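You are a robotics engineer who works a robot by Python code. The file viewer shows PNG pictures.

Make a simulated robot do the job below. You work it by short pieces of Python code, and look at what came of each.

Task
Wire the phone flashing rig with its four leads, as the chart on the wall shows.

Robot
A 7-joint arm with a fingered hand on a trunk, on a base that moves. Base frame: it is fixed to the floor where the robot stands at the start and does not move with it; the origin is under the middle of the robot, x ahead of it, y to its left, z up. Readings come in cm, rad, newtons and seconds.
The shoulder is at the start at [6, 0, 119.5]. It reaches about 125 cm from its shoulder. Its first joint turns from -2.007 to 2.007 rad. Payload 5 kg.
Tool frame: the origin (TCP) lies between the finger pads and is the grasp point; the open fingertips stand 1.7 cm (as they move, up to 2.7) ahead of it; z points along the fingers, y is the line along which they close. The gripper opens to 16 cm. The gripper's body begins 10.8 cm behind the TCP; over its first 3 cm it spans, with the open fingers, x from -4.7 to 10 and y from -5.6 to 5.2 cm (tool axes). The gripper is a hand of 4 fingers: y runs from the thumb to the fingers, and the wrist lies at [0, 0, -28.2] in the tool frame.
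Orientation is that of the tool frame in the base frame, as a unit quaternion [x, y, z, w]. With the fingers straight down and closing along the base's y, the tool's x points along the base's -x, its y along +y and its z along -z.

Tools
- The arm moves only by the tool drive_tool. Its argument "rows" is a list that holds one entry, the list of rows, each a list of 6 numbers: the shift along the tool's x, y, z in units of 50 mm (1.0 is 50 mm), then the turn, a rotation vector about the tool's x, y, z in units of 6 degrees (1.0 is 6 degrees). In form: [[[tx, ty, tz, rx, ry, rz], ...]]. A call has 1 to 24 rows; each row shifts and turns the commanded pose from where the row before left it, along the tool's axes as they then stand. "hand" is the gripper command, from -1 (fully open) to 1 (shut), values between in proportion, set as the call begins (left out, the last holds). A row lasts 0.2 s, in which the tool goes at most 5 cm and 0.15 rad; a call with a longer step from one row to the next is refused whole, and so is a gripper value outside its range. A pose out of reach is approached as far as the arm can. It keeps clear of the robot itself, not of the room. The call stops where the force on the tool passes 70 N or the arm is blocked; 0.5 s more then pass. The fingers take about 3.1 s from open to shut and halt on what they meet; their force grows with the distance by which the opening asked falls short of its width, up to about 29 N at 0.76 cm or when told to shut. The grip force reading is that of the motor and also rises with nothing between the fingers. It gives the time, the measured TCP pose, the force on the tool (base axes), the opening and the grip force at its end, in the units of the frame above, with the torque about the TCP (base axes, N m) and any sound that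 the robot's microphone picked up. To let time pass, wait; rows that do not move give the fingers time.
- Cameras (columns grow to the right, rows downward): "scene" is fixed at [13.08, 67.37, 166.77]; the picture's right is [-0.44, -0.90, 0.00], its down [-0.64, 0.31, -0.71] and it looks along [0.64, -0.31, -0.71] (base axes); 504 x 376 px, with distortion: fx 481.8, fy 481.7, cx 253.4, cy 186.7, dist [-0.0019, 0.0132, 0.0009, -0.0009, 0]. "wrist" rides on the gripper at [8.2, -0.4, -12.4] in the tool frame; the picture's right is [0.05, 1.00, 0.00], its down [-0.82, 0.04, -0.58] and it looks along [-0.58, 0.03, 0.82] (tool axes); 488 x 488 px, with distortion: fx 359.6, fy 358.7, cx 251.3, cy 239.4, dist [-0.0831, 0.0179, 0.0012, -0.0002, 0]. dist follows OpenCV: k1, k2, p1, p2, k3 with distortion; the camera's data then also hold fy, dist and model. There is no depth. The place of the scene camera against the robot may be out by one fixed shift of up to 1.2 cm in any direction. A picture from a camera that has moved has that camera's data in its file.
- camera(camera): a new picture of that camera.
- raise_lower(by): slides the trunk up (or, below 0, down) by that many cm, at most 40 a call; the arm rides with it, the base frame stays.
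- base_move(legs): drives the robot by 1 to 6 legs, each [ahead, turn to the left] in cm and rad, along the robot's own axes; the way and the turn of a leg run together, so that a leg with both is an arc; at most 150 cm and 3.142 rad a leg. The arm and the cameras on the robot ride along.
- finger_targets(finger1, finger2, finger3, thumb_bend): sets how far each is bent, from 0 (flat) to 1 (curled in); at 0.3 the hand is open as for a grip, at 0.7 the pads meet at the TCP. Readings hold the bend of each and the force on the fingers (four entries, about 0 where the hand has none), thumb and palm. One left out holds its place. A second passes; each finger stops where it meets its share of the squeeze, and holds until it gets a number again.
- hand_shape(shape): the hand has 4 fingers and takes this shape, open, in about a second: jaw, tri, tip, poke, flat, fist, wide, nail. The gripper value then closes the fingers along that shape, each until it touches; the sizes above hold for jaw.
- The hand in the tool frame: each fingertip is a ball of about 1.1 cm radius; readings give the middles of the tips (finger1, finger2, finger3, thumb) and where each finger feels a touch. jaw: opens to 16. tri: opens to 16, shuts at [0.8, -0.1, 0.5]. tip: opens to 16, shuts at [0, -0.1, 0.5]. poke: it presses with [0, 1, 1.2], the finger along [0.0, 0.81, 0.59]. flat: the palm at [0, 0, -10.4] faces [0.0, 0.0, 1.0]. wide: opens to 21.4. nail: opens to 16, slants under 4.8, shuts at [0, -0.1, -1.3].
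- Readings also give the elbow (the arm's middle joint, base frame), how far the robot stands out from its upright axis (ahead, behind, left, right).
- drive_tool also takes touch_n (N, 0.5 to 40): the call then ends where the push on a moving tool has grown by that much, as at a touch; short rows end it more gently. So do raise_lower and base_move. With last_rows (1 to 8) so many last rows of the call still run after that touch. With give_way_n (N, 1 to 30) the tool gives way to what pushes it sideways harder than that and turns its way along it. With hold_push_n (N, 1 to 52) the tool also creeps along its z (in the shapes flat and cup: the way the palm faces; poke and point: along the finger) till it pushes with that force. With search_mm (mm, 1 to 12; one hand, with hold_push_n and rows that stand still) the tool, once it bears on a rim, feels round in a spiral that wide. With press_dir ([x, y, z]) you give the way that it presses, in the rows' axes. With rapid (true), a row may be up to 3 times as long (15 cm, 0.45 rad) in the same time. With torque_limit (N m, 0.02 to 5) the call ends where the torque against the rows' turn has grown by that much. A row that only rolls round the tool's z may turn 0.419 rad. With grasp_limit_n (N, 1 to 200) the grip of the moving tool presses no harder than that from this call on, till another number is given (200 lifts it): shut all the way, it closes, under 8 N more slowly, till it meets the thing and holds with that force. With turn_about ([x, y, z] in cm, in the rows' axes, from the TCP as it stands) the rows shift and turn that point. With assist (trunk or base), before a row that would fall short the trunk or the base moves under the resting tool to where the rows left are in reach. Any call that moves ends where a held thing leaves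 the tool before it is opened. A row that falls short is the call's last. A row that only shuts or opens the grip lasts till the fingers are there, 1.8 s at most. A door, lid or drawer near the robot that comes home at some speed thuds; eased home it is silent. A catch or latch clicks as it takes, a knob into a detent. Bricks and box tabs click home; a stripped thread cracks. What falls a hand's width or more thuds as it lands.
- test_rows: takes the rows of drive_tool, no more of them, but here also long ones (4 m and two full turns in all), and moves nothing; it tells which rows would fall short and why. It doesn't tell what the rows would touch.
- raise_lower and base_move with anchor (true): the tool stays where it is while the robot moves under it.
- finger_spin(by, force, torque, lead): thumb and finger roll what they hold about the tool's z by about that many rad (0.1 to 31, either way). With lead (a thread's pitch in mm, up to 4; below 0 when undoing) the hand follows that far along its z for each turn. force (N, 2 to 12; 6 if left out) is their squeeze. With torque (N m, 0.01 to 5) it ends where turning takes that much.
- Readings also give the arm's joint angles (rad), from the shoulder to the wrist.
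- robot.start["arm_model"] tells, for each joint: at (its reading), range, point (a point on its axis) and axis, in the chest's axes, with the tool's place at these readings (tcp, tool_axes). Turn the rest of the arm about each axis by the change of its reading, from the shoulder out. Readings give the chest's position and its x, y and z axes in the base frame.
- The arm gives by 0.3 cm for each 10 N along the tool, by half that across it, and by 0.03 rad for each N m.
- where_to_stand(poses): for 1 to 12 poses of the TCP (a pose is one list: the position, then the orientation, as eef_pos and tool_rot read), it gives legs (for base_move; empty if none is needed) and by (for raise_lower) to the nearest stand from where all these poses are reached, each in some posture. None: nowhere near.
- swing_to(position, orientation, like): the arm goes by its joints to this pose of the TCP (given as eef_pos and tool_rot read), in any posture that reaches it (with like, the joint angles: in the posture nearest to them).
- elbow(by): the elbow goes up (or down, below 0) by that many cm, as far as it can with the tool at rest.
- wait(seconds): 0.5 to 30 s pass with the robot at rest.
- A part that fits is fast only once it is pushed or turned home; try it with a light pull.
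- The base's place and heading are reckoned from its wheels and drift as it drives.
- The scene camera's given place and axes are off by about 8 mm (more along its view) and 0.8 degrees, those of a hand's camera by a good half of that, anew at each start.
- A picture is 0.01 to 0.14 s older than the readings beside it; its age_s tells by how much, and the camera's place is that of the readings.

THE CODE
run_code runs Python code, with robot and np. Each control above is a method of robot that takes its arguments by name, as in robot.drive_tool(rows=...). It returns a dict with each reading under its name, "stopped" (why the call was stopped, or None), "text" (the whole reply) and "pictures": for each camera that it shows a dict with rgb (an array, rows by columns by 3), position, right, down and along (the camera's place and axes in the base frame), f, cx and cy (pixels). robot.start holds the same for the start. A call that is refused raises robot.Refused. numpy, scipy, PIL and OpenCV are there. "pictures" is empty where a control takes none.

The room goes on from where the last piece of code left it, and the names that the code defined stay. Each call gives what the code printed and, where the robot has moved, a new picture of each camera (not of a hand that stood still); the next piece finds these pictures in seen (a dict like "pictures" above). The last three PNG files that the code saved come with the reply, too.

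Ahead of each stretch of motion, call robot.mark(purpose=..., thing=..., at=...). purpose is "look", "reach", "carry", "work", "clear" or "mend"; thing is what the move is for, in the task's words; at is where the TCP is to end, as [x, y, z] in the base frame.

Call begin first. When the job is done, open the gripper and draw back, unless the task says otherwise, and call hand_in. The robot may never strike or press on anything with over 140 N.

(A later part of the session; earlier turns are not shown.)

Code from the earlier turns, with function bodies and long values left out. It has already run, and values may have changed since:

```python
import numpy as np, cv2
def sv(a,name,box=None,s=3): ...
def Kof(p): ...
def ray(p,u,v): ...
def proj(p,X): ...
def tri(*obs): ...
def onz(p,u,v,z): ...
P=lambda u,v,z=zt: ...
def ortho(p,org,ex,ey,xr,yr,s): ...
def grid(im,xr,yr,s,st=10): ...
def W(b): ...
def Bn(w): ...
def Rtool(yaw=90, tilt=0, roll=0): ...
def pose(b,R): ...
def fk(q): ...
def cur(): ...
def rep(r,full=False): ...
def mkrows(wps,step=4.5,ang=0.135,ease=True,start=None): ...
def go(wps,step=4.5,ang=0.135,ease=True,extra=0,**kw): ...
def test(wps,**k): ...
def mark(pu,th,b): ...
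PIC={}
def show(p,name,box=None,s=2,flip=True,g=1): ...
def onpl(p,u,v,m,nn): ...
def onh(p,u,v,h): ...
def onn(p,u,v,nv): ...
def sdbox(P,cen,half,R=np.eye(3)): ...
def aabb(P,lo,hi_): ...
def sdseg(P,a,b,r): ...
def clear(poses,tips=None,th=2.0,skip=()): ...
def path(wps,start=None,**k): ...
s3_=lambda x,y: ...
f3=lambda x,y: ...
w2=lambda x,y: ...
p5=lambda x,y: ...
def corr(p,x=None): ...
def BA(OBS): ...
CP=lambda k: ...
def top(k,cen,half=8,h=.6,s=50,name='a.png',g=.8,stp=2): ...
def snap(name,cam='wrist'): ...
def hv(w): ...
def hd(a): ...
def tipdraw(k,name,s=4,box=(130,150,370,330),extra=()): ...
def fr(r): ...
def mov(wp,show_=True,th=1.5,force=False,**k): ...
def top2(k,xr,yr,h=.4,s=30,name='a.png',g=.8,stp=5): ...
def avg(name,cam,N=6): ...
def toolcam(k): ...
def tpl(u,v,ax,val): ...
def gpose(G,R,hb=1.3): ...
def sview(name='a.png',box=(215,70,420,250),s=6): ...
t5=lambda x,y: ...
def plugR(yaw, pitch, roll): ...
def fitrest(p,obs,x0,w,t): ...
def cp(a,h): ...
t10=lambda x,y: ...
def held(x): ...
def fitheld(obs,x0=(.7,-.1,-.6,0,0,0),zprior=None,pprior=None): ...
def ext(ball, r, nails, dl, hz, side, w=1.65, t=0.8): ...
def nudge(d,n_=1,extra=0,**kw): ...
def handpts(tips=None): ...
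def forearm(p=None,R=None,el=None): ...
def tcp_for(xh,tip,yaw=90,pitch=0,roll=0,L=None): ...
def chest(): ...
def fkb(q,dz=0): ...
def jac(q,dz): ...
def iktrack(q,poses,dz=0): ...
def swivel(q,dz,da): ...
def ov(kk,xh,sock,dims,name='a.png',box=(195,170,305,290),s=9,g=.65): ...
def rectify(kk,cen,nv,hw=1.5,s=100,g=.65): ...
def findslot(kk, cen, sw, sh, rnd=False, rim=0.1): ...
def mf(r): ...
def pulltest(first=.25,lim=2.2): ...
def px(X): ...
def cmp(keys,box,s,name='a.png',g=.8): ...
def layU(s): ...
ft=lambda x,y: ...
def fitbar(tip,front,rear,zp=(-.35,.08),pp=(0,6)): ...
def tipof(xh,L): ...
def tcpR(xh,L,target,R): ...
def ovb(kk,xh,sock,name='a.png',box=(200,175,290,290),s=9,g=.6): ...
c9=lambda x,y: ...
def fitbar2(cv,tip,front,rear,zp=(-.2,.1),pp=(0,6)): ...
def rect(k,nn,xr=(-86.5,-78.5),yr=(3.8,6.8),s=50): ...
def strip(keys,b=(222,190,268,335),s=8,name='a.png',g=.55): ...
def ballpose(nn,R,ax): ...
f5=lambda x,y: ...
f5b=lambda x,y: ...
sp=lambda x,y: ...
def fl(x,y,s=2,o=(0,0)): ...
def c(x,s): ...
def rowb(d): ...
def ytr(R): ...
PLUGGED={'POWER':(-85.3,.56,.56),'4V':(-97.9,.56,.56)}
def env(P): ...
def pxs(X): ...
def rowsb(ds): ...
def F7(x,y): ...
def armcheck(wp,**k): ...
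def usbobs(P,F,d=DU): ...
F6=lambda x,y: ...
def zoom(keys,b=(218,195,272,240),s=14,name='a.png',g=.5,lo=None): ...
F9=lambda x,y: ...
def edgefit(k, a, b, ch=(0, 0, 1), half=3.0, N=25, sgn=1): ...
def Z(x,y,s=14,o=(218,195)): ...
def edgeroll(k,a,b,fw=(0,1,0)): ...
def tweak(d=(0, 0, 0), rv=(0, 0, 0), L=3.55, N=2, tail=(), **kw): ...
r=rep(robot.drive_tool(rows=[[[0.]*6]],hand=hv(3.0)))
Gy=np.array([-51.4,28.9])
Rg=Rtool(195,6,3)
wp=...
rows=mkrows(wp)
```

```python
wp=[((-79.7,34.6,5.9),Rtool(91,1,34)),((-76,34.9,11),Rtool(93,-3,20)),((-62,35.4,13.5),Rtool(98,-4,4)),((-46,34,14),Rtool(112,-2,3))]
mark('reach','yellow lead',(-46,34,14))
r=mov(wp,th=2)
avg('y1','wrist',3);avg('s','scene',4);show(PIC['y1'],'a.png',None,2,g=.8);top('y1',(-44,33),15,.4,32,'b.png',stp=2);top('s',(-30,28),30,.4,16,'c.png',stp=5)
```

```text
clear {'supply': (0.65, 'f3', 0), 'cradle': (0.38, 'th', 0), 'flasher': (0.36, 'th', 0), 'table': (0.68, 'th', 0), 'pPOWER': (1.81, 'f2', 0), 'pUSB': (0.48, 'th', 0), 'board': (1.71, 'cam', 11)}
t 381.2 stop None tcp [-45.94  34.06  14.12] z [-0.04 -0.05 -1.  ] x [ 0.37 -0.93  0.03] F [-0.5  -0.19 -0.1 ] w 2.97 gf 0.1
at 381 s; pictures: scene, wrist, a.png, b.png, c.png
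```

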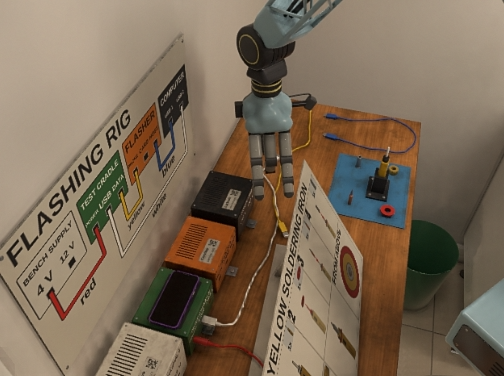

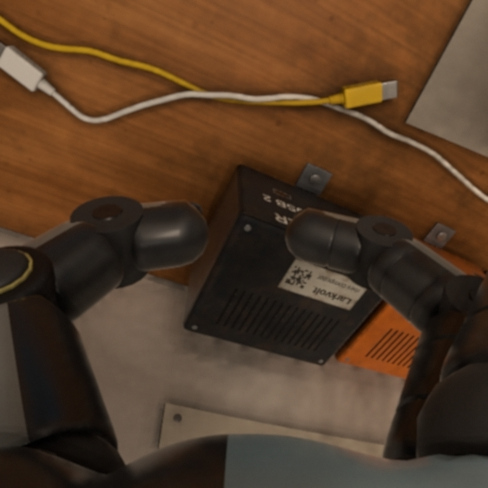

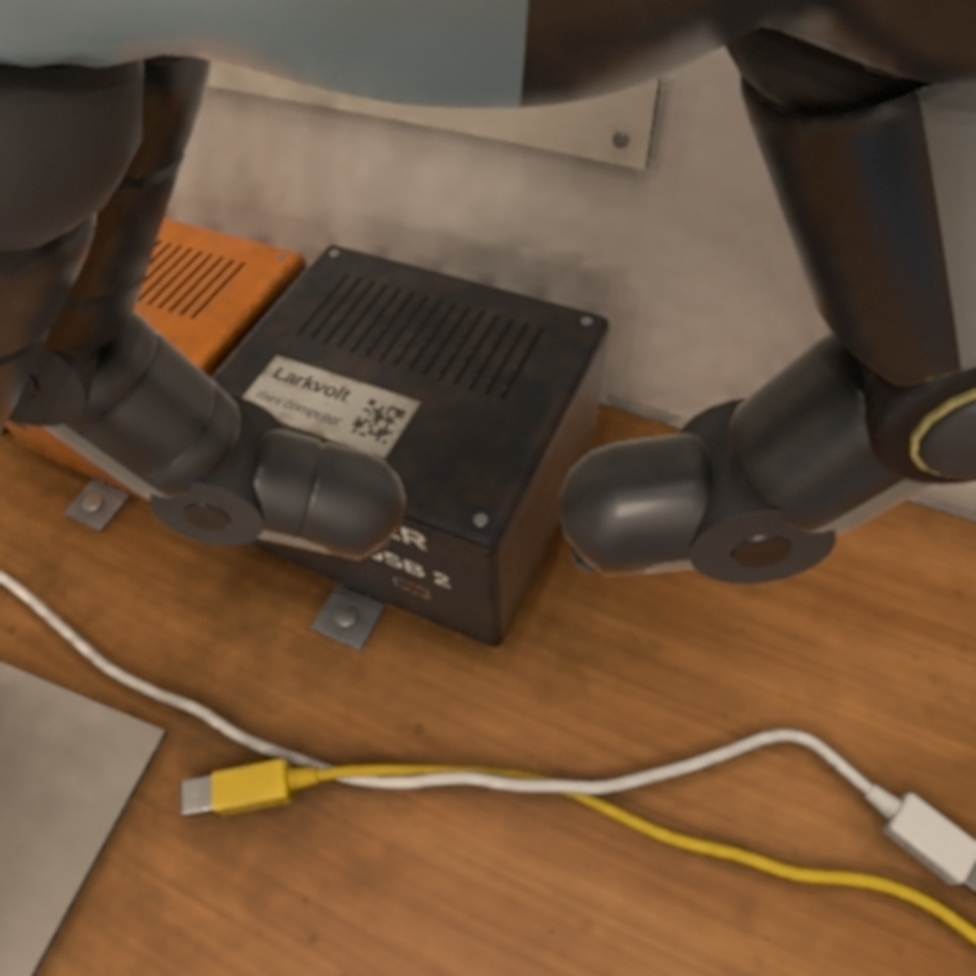

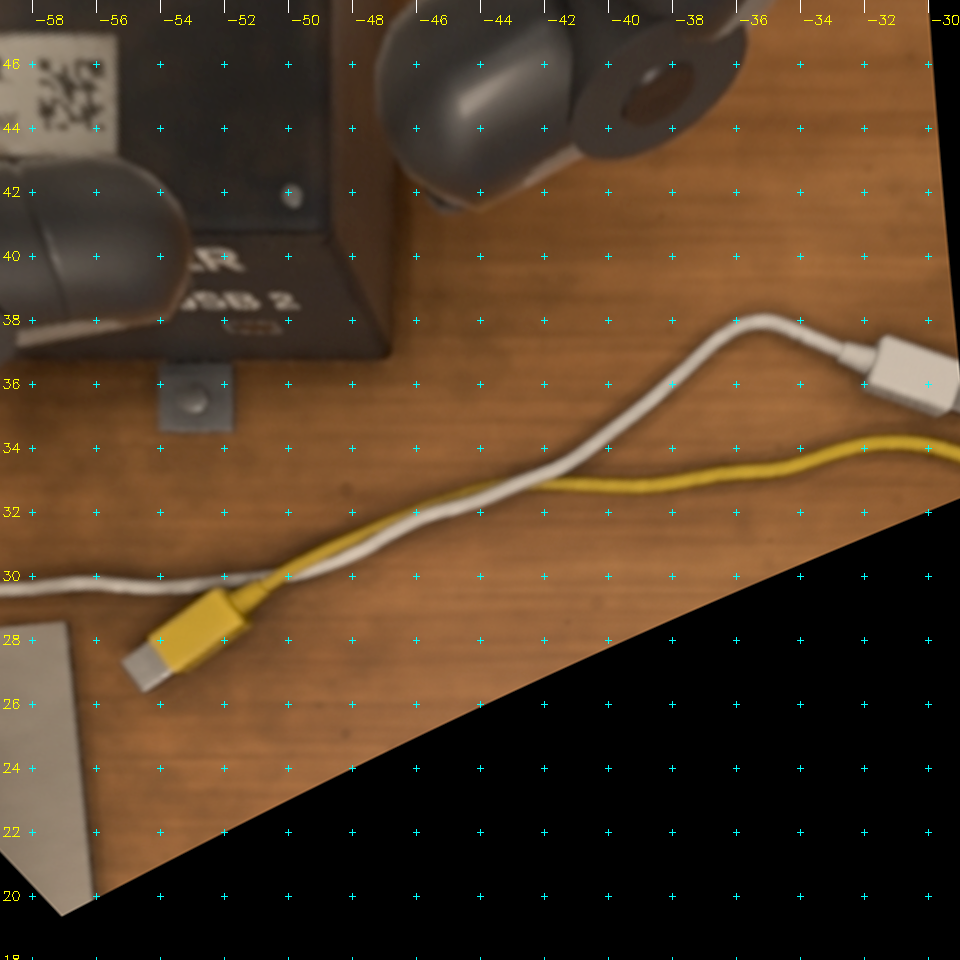

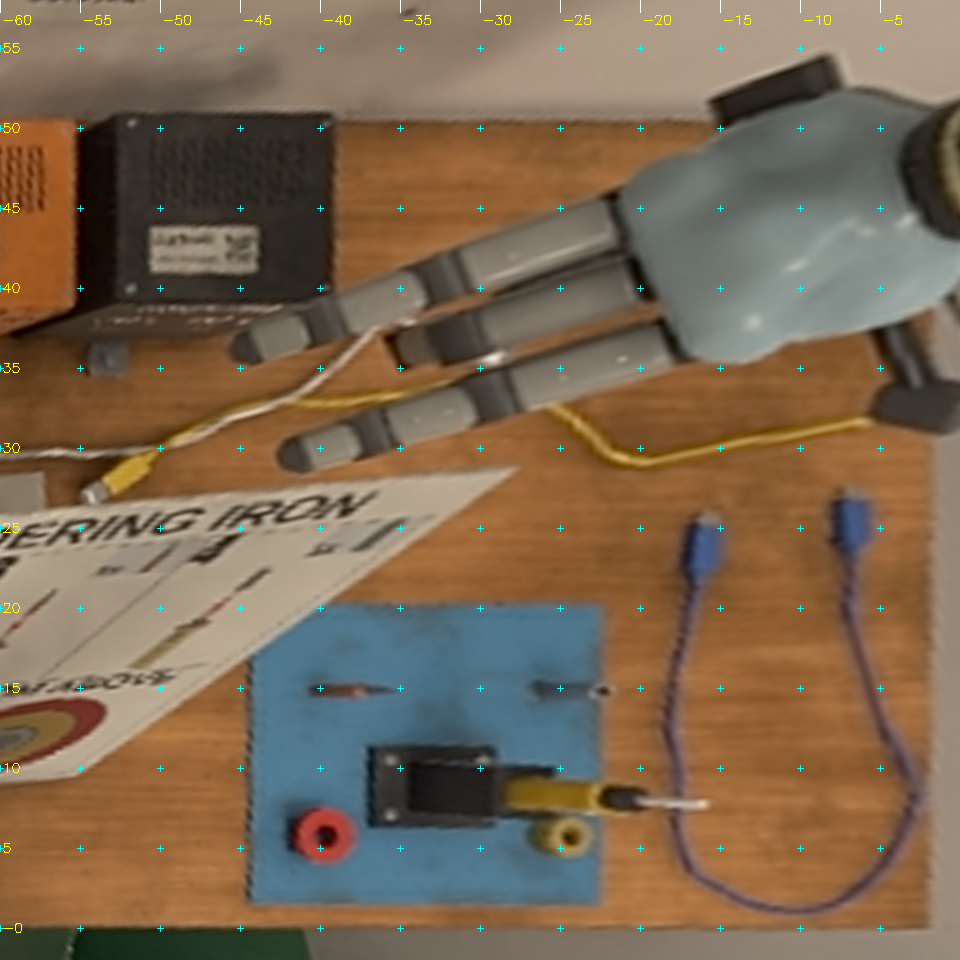

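```python
top('y1',(-52.8,28.6),3.5,1.1,120,'a.png',stp=1)
Gy=np.array([-52.1,28.75])
TO2=np.array([[3,12.45,-1.45],[0,2.3,-1.15],[-3,12.45,-1.45],[0,-2.5,-1.4]])
for yw in (200,205,210):
  for tl in (6,10):
    for ro in (0,2):
        Rg=Rtool(yw,tl,ro);print(yw,tl,ro,clear([(gpose(Gy,Rg,1.8),Rg),(gpose(Gy,Rg,5),Rg)],tips=TO2,th=2))
for yw in (205,210,213):
    Rg=Rtool(yw,10,1);wp=[((-48,31.5,12),Rtool(160,4,2)),(gpose(Gy,Rg,5),Rg),(gpose(Gy,Rg,1.6),Rg)]
    print(yw,clear(path(wp),tips=TO2,th=2),armcheck(wp)[1],robot.test_rows(rows=[mkrows(wp)])['text'][:200])
```

```text
200 6 0 {'computer': (0.13, 'th', 0), 'table': (0.54, 'f1', 0)}
200 6 2 {'computer': (0.01, 'th', 0), 'table': (0.6, 'th', 0)}
200 10 0 {'computer': (0.04, 'th', 0), 'table': (0.33, 'f1', 0)}
200 10 2 {'computer': (-0.09, 'th', 0), 'table': (0.6, 'th', 0)}
205 6 0 {'computer': (0.32, 'th', 0), 'table': (0.54, 'f1', 0)}
205 6 2 {'computer': (0.2, 'th', 0), 'table': (0.6, 'th', 0)}
205 10 0 {'computer': (0.2, 'th', 0), 'table': (0.33, 'f1', 0)}
205 10 2 {'computer': (0.08, 'th', 0), 'table': (0.6, 'th', 0)}
210 6 0 {'computer': (0.55, 'th', 0), 'table': (0.54, 'f1', 0)}
210 6 2 {'computer': (0.43, 'th', 0), 'table': (0.6, 'th', 0)}
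210 10 0 {'computer': (0.41, 'th', 0), 'table': (0.33, 'f1', 0)}
210 10 2 {'computer': (0.3, 'th', 0), 'table': (0.6, 'th', 0)}
205 {'board': (0.44, 'f3', 25), 'computer': (0.05, 'th', 38), 'table': (0.35, 'f1', 42)} [-0.05  0.88  0.27  1.9  -0.21  0.54 -3.81] every row is in reach
fingertips at the last pose, as now bent (base frame): [[74.9, 16.3, 81.1], [75.0, 26.4, 81.2], [69.2, 17.8, 82.4], [76.6, 31.5, 81.4]]
210 {'board': (0.53, 'f3', 25), 'computer': (0.25, 'th', 41), 'table': (0.35, 'f1', 45)} [-0.05  0.88  0.28  1.89 -0.25  0.55 -3.86] would fall short: row 14, 15 (row 14: joint 7 at its end (1 is at the shoulder); short by 0.9 cm and 0.052 rad; another posture of the arm reaches the last pose; with assist the robot looks for a plac
213 {'board': (0.57, 'f3', 25), 'computer': (0.39, 'th', 41), 'table': (0.35, 'f1', 45)} [-0.05  0.89  0.29  1.89 -0.27  0.56 -3.89] would fall short: row 14 (row 14: joint 7 at its end (1 is at the shoulder); short by 2.4 cm and 0.087 rad; another posture of the arm reaches the last pose; with assist the robot looks for a place fr
at 381 s; pictures: scene, wrist, a.png
```

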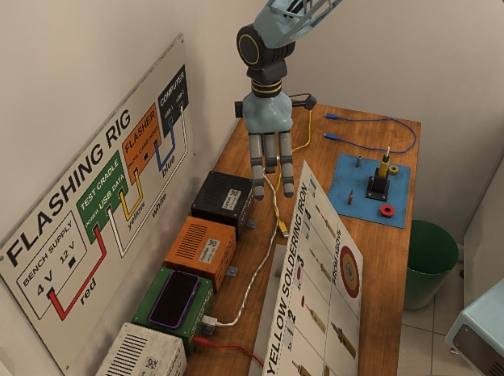

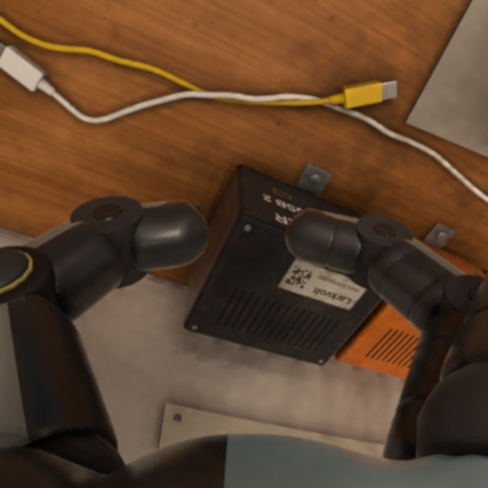

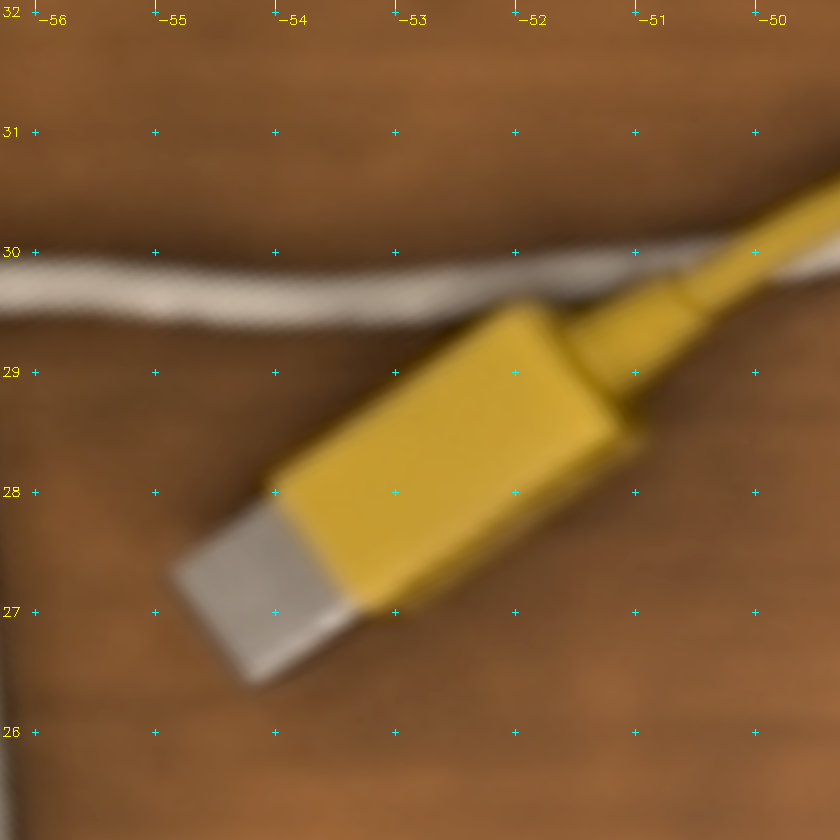

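```python
Gy=np.array([-52.04,28.65]);Rg=Rtool(204,9,0)
wp=[((-47.2,32,12.5),Rtool(155,3,2)),((-50,29.3,7),Rtool(192,7,0)),(gpose(Gy+[.1,-.25],Rg,4.2),Rg)]
print(clear(path(wp),tips=TO2,th=2),robot.test_rows(rows=[mkrows(wp)])['text'][:60])
mark('reach','yellow lead',gpose(Gy,Rg,1.8))
r=go(wp,hand=hv(2.4));print(r['fingertips'],r["joints allow a turn about the tool's z of"])
avg('y2','wrist',3);top('y2',(-52.8,28.6),3.5,1.2,120,'a.png',stp=1);tipdraw('y2','b.png',extra=[(Gy[0],Gy[1],1.2)])
```

```text
{'board': (1.19, 'f3', 23), 'computer': (0.36, 'th', 37)} every row is in reach
fingertips at the last pose, as now be
t 384.5 stop None tcp [-52.25  28.05   2.69] z [-0.14 -0.07 -0.99] x [ 0.9   0.41 -0.16] F [-0.64 -0.05 -0.3 ] w 2.38 gf 0.0
[[3.03, 12.45, -1.52], [-0.03, 2.23, -1.16], [-2.97, 12.44, -1.48], [-0.02, -2.48, -1.34]] [6.283, 0.0]
at 384 s; pictures: scene, wrist, a.png, b.png
```

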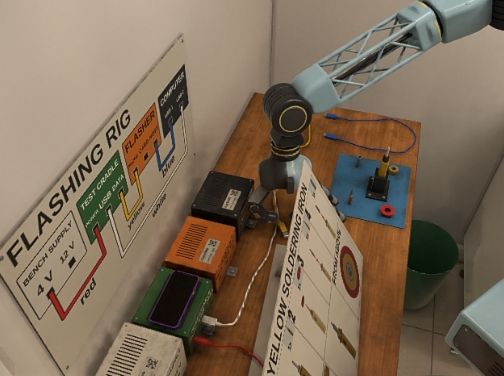

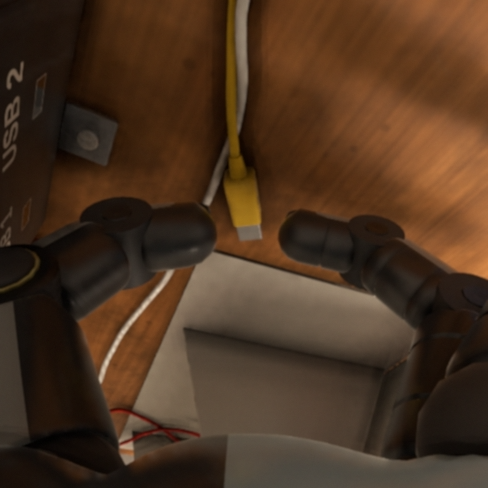

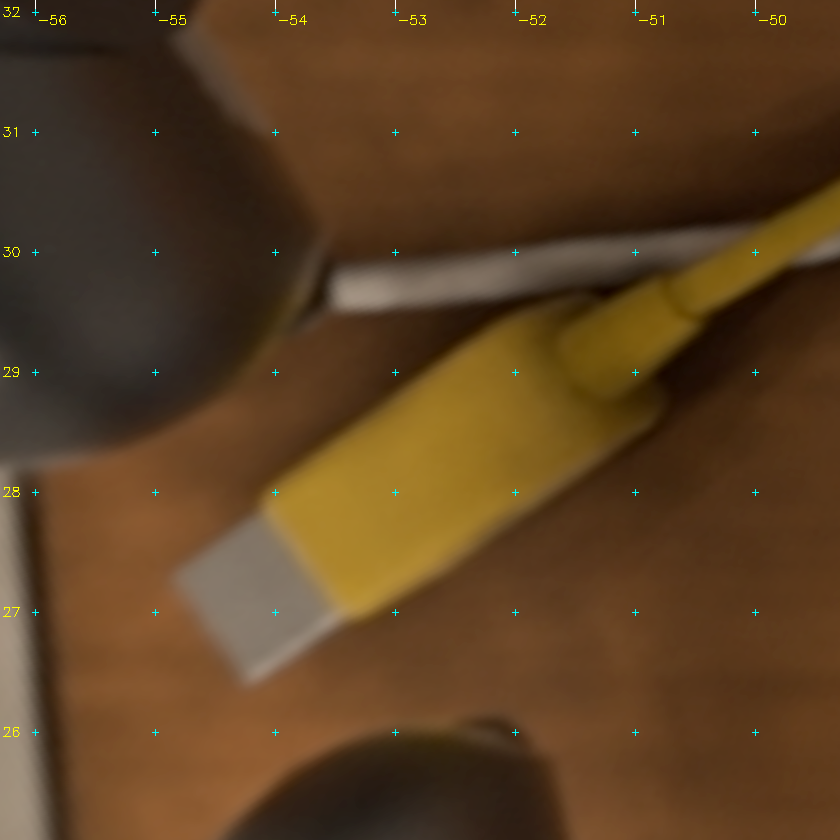

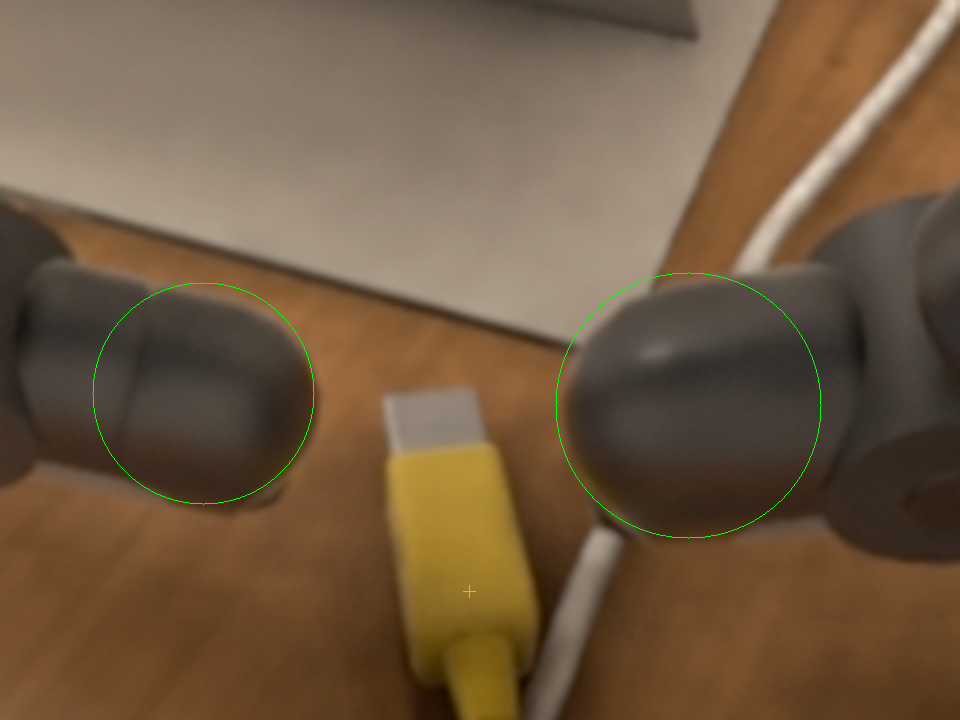

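```python
Gy=np.array([-52.03,28.6]);p,R=cur();pt=gpose(Gy,R,1.78);print(pt)
r=go([(np.r_[pt[:2],1.6],R),(pt,R)],step=.55,ease=False,touch_n=2)
snap('y3')
r=rep(robot.drive_tool(rows=[[[0.]*6]*2],hand=1,grasp_limit_n=20));print(r['touch'],r['fingertips'],r['finger forces'])
snap('y4');strip(['y3','y4'],(190,190,300,335),7)
```

```text
[-52.15  28.38   0.5 ]
t 385.9 stop None tcp [-52.09  28.3    0.68] z [-0.14 -0.07 -0.99] x [ 0.9   0.4  -0.16] F [-0.03  1.06 -0.5 ] w 2.38 gf 0.0
t 387.6 stop None tcp [-52.01  28.47   0.61] z [-0.14 -0.07 -0.99] x [ 0.9   0.4  -0.15] F [-0.86 -0.39  3.2 ] w 0.61 gf 6.2
[[3.37, 11.87, -0.01], [-0.25, 0.47, -0.4], None, [0.34, -1.04, -0.32]] [[3.04, 11.77, -0.92], [-0.01, 1.2, -1.21], [-3.03, 11.47, -0.7], [-0.02, -1.77, -1.4]] [1.7, 5.0, 0.0, 0.0, 5.5, 0.0]
at 388 s; pictures: scene, wrist, a.png
```

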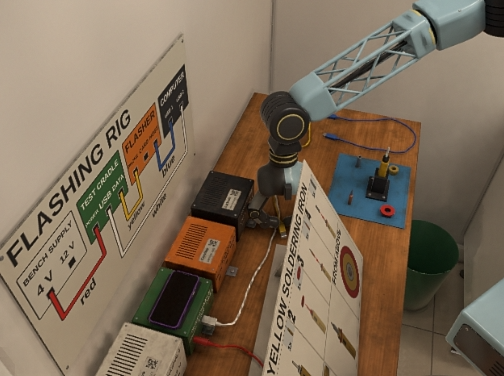

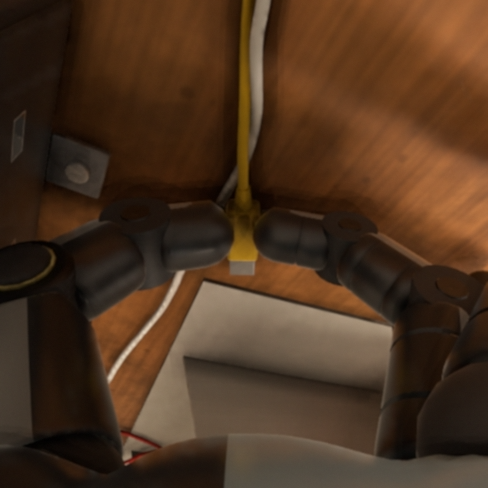

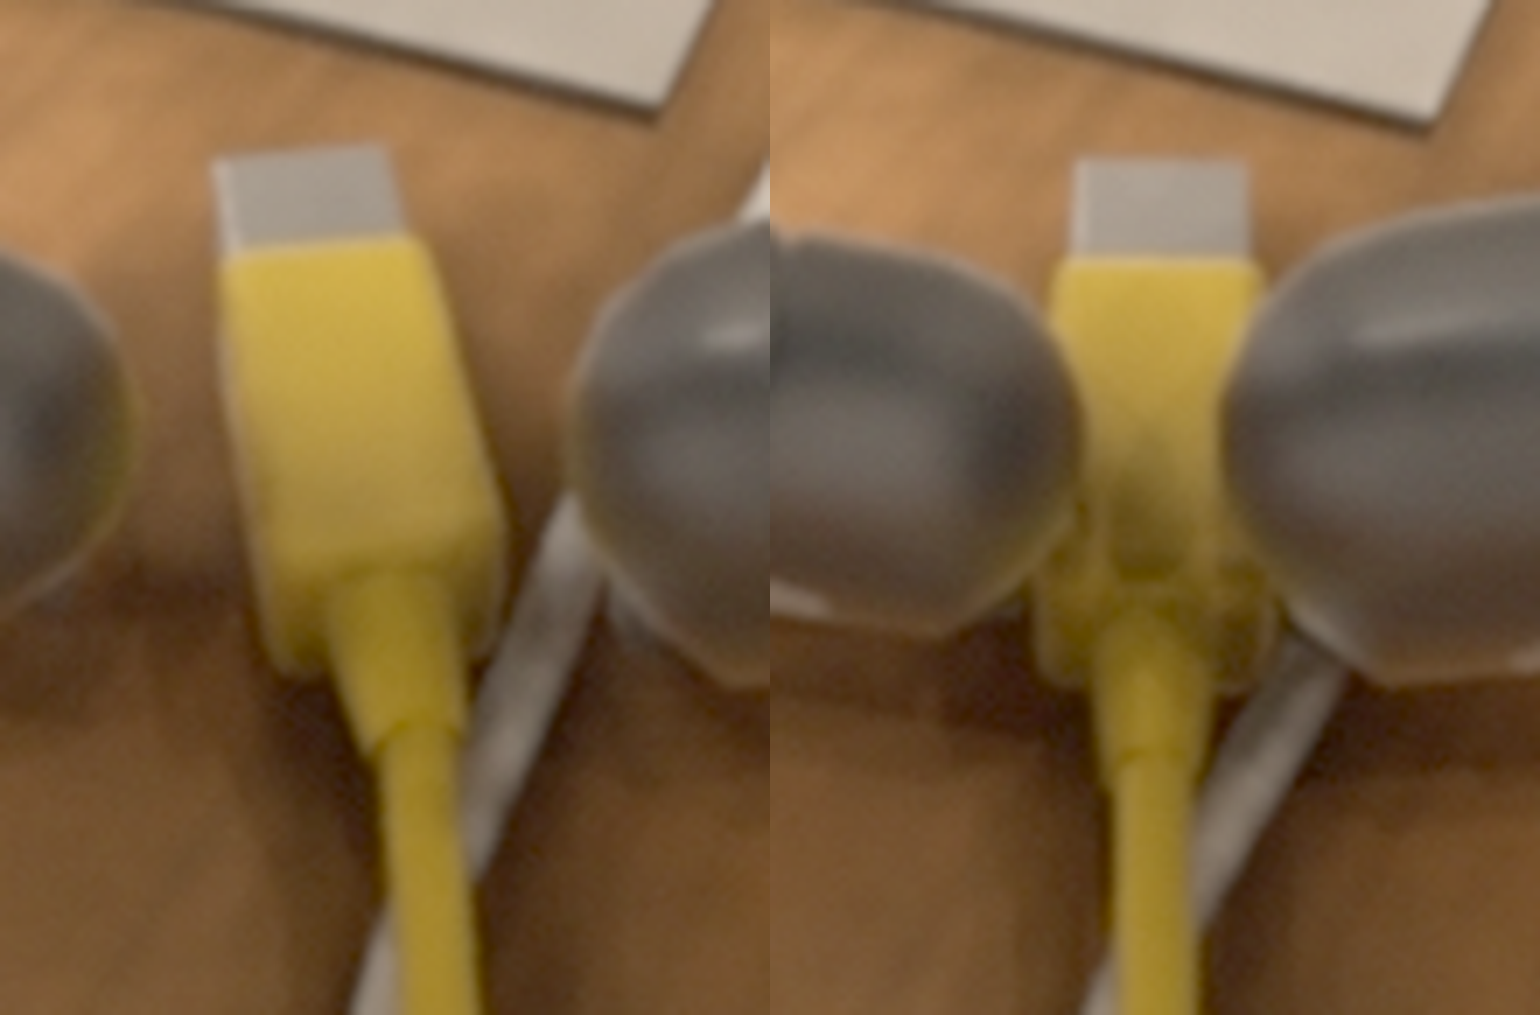

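```python
mark('carry','yellow lead to CRADLE DATA',(-76.9,32.6,3.0))
p,R=cur()
r=go([(p+[0,-.05,1.2],R),(p+[.3,-.1,3.6],Rtool(200,8,1))],step=.9,ease=False);print(r['touch'],r['fingertips'],r['finger forces'])
snap('y5');strip(['y4','y5'],(190,190,300,335),7)
```

```text
t 389.1 stop None tcp [-51.69  28.39   4.17] z [-0.13 -0.05 -0.99] x [ 0.93  0.34 -0.14] F [0.44 0.41 0.1 ] w 0.37 gf 16.3
[None, [0.02, 0.45, -0.19], None, [-0.05, -0.91, -0.19]] [[3.0, 10.46, -0.1], [0.03, 1.15, -1.13], [-2.93, 10.47, -0.07], [0.01, -1.68, -1.24]] [0.1, 11.8, 0.1, 0.1, 12.0, 0.0]
at 389 s; pictures: scene, wrist, a.png
```

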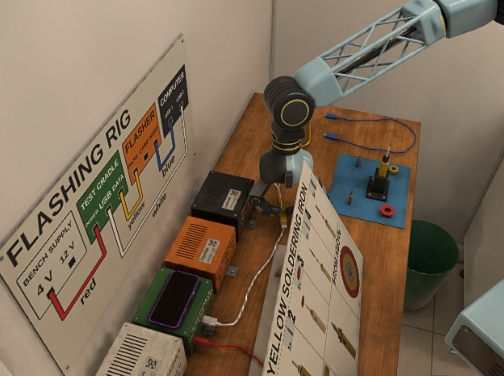

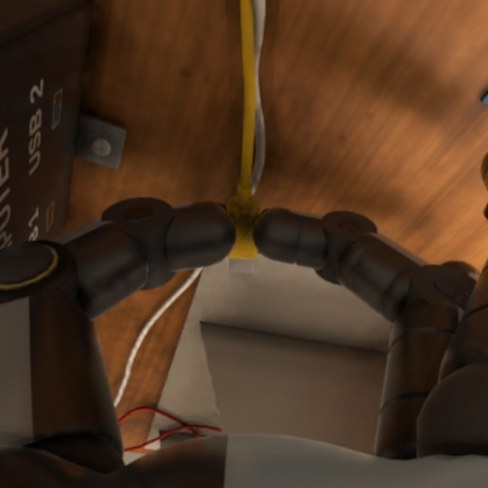

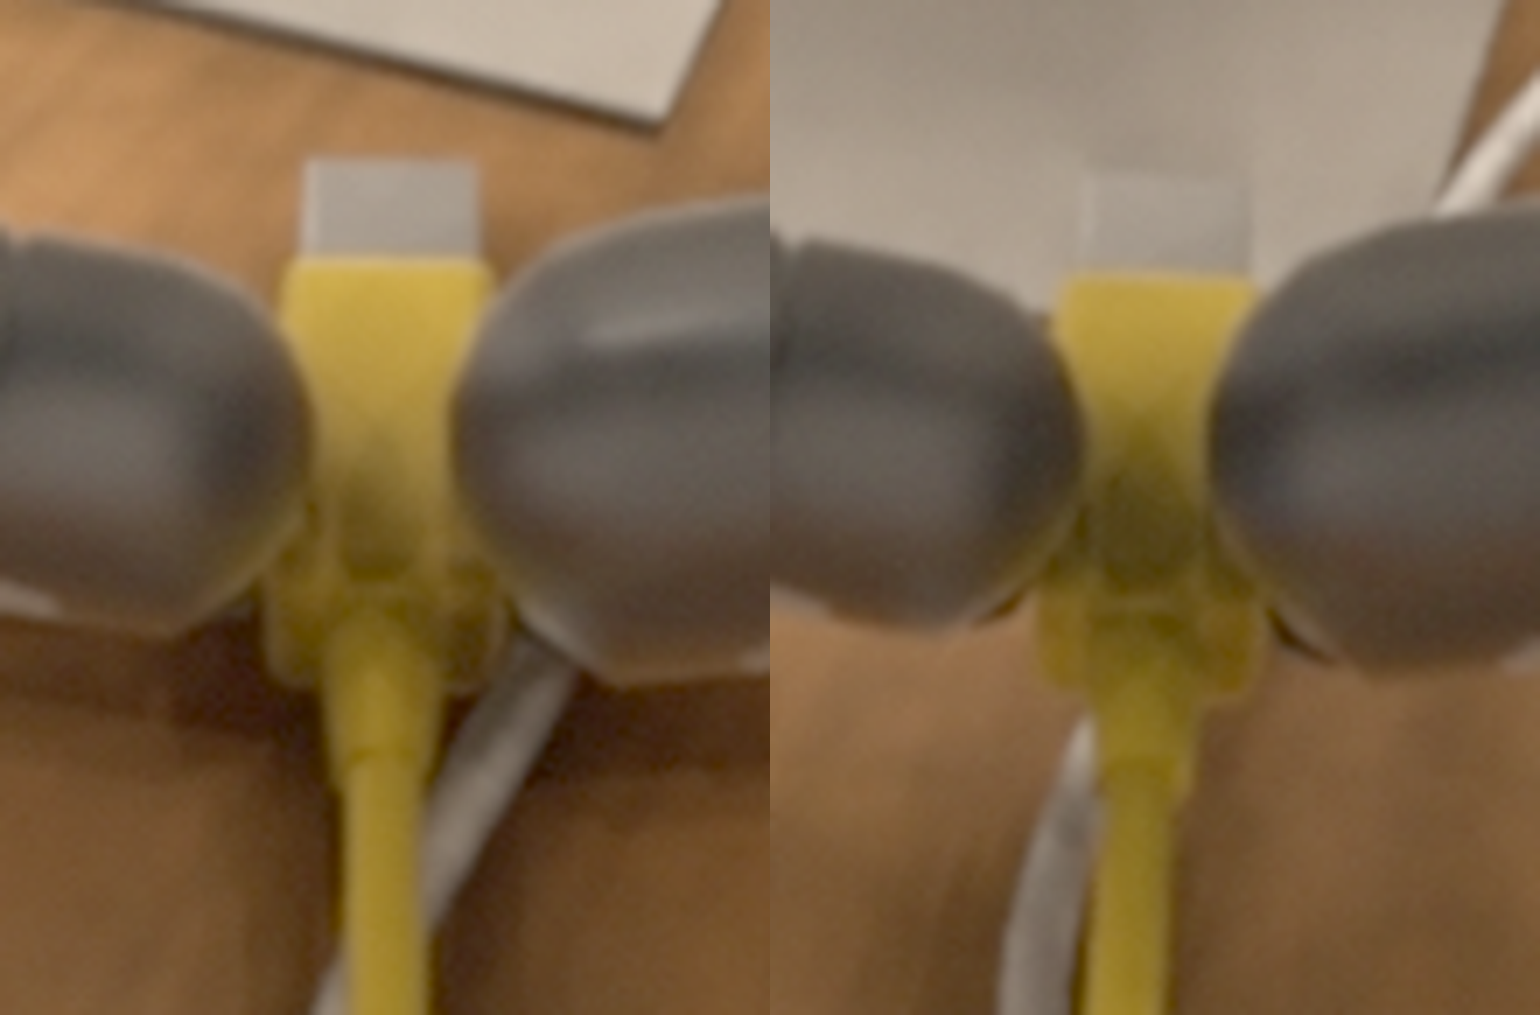

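```python
DY=(1.45,1.2,2.65,1.15,.8,1.15,1.26,.9)
obs=usbobs(dict(tTL=(1088,173),tTR=(1246,176),fTL=(1058,277),fTR=(1263,279),rBL=(1035,692),rBR=(1255,700)),F7,DY)
xh=fitheld(obs,(.5,-.2,.2,0,-8,0),zprior=(.17,.05))
ov('y5',xh,np.array([-55.8,36.7,3.0]),DY,box=(195,190,305,310),s=7)
print(tcp_for(xh,(-76.95,36.7,3.08),L=3.8)[0],ytr(tcp_for(xh,(-76.95,36.7,3.08),L=3.8)[1]))
p,R=cur()
wp=[((-50.6,29.6,8.3),Rtool(188,4,2)),((-49.8,31.3,9),Rtool(140,1,2)),((-51,32.3,6),Rtool(101,0,3)),((-60,32.6,4.6),Rtool(98,0,3)),((-70,32.6,4.6),Rtool(97,3,3)),((-76.5,32.2,3.5),Rtool(95,9,2))]
print(clear(path(wp,step=3.5),th=2));print(armcheck(wp));print(robot.test_rows(rows=[mkrows(wp)[:24]])['text'][:100],len(mkrows(wp)))
```

```text
held [  0.54  -0.23   0.17  -0.52 -11.93  -2.83] sd [0.04 0.02 0.06 0.69 0.71 1.65] rms 1.2541431721713954
[-77.17  33.39   3.36] [90.51 11.95  2.72]
{'computer': (0.75, 'th', 0), 'board': (0.9, 'cam', 47), 'flasher': (1.32, 'f3', 53), 'strut': (-0.44, 'cam', 56), 'cradle': (1.29, 'f3', 57), 'pUSB': (0.79, 'f3', 59), 'pPOWER': (0.11, 'f3', 63), 'supply': (1.77, 'f3', 66)}
([6.5, 7.6, 9.3, 9.6, 9.8, 10.0, 10.2, 10.2, 10.3, 10.3, 10.0, 9.6, 9.0, 8.4, 7.0, 5.2, 5.0, 5.0, 5.1, 4.0, 3.2], array([ 0.01,  1.01,  0.91,  2.12, -1.5 ,  0.67, -0.38]), array([-47.2,  10.2,  63.7]))
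every row is in reach
fingertips at the last pose, as now bent (base frame): [[50.3, 52.0, 83.4], [5 20
at 389 s; pictures: scene, wrist, a.png
```

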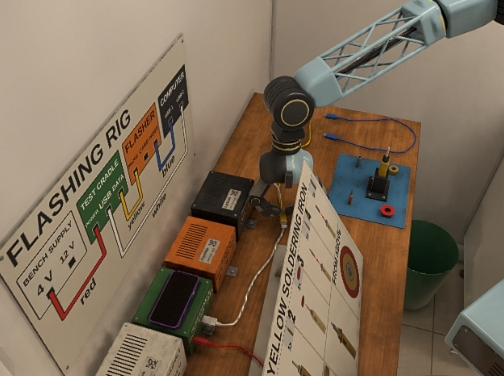

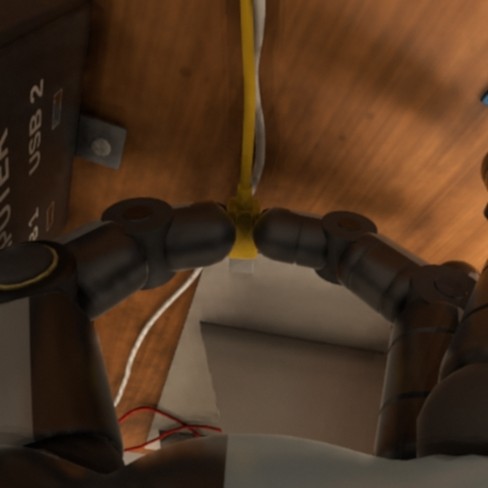

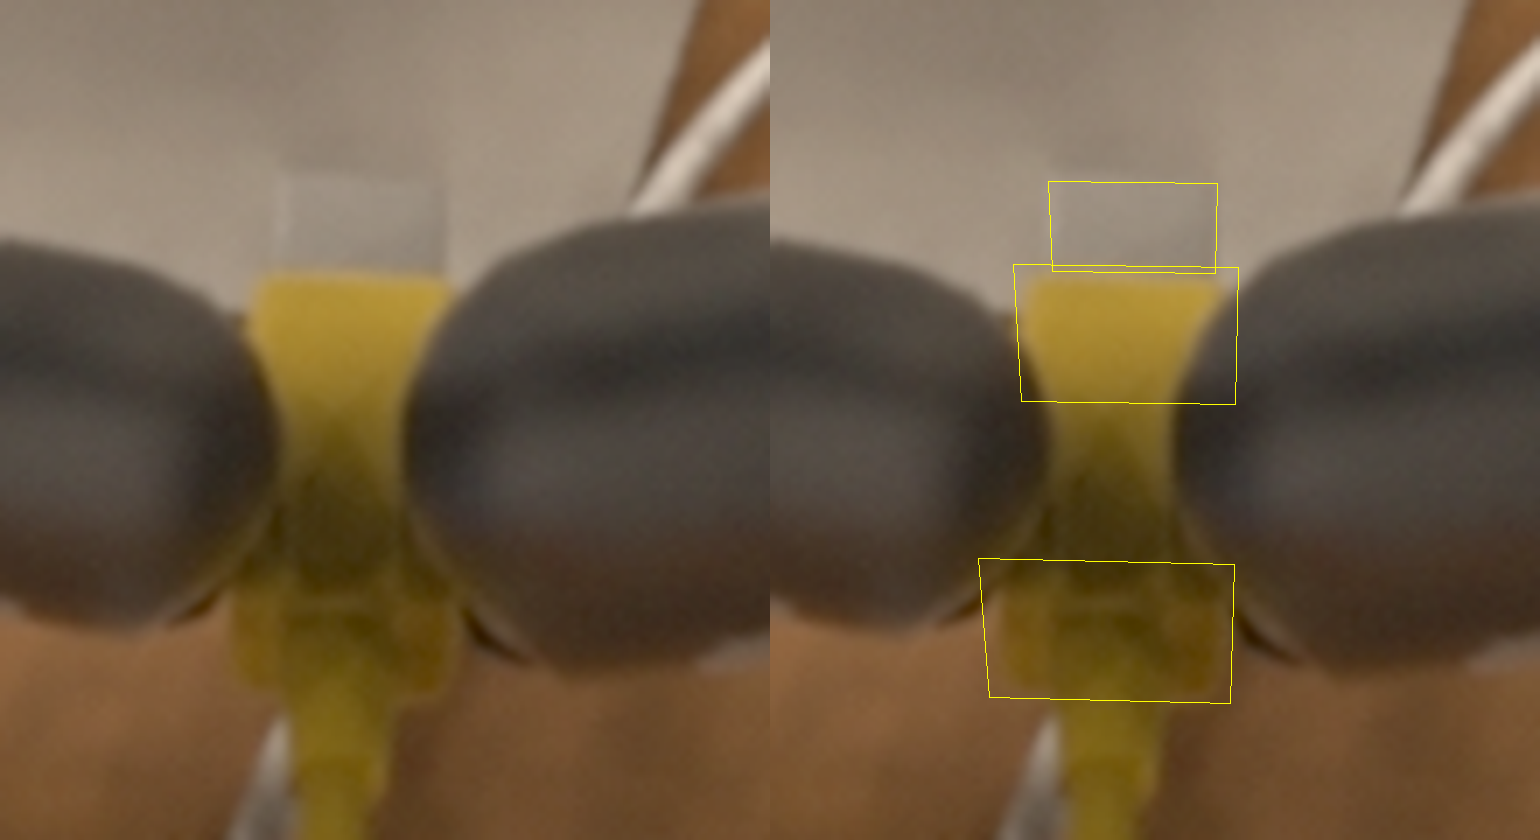

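```python
wp=[((-50.6,29.6,8.3),Rtool(188,4,2)),((-49.8,31.3,9),Rtool(140,1,2)),((-51,32.3,6),Rtool(101,0,3)),((-60,32.7,4.7),Rtool(98,-1,3)),((-70,32.7,4.8),Rtool(97,-.5,3)),((-77.1,32.2,4.5),Rtool(95,9,3))]
r=mov(wp,step=3.2,th=2)
if r:
    print(r['touch'],r['finger forces'])
    snap('y6');show(PIC['y6'],'a.png',None,2,g=.7);strip(['y5','y6'],(190,170,300,335),6,'b.png')
    avg('s','scene',3);top('s',(-32,28),30,.4,16,'c.png',stp=5)
```

```text
clear {'computer': (0.75, 'th', 0), 'board': (1.02, 'cam', 48), 'strut': (0.45, 'cam', 57), 'flasher': (1.16, 'f3', 55), 'cradle': (1.07, 'f3', 60), 'pUSB': (0.86, 'f3', 60), 'pPOWER': (0.88, 'f3', 65), 'supply': (1.55, 'f3', 69)}
t 394.5 stop None tcp [-77.14  31.86   4.3 ] z [-0.07  0.15 -0.99] x [ 0.07 -0.99 -0.15] F [1.   0.24 0.2 ] w 0.3 gf 20.1
[None, [-0.1, 0.48, -0.26], None, [-0.02, -0.93, -0.14]] [0.1, 17.2, 0.0, 0.1, 17.2, 0.0]
at 394 s; pictures: scene, wrist, a.png, b.png, c.png
```

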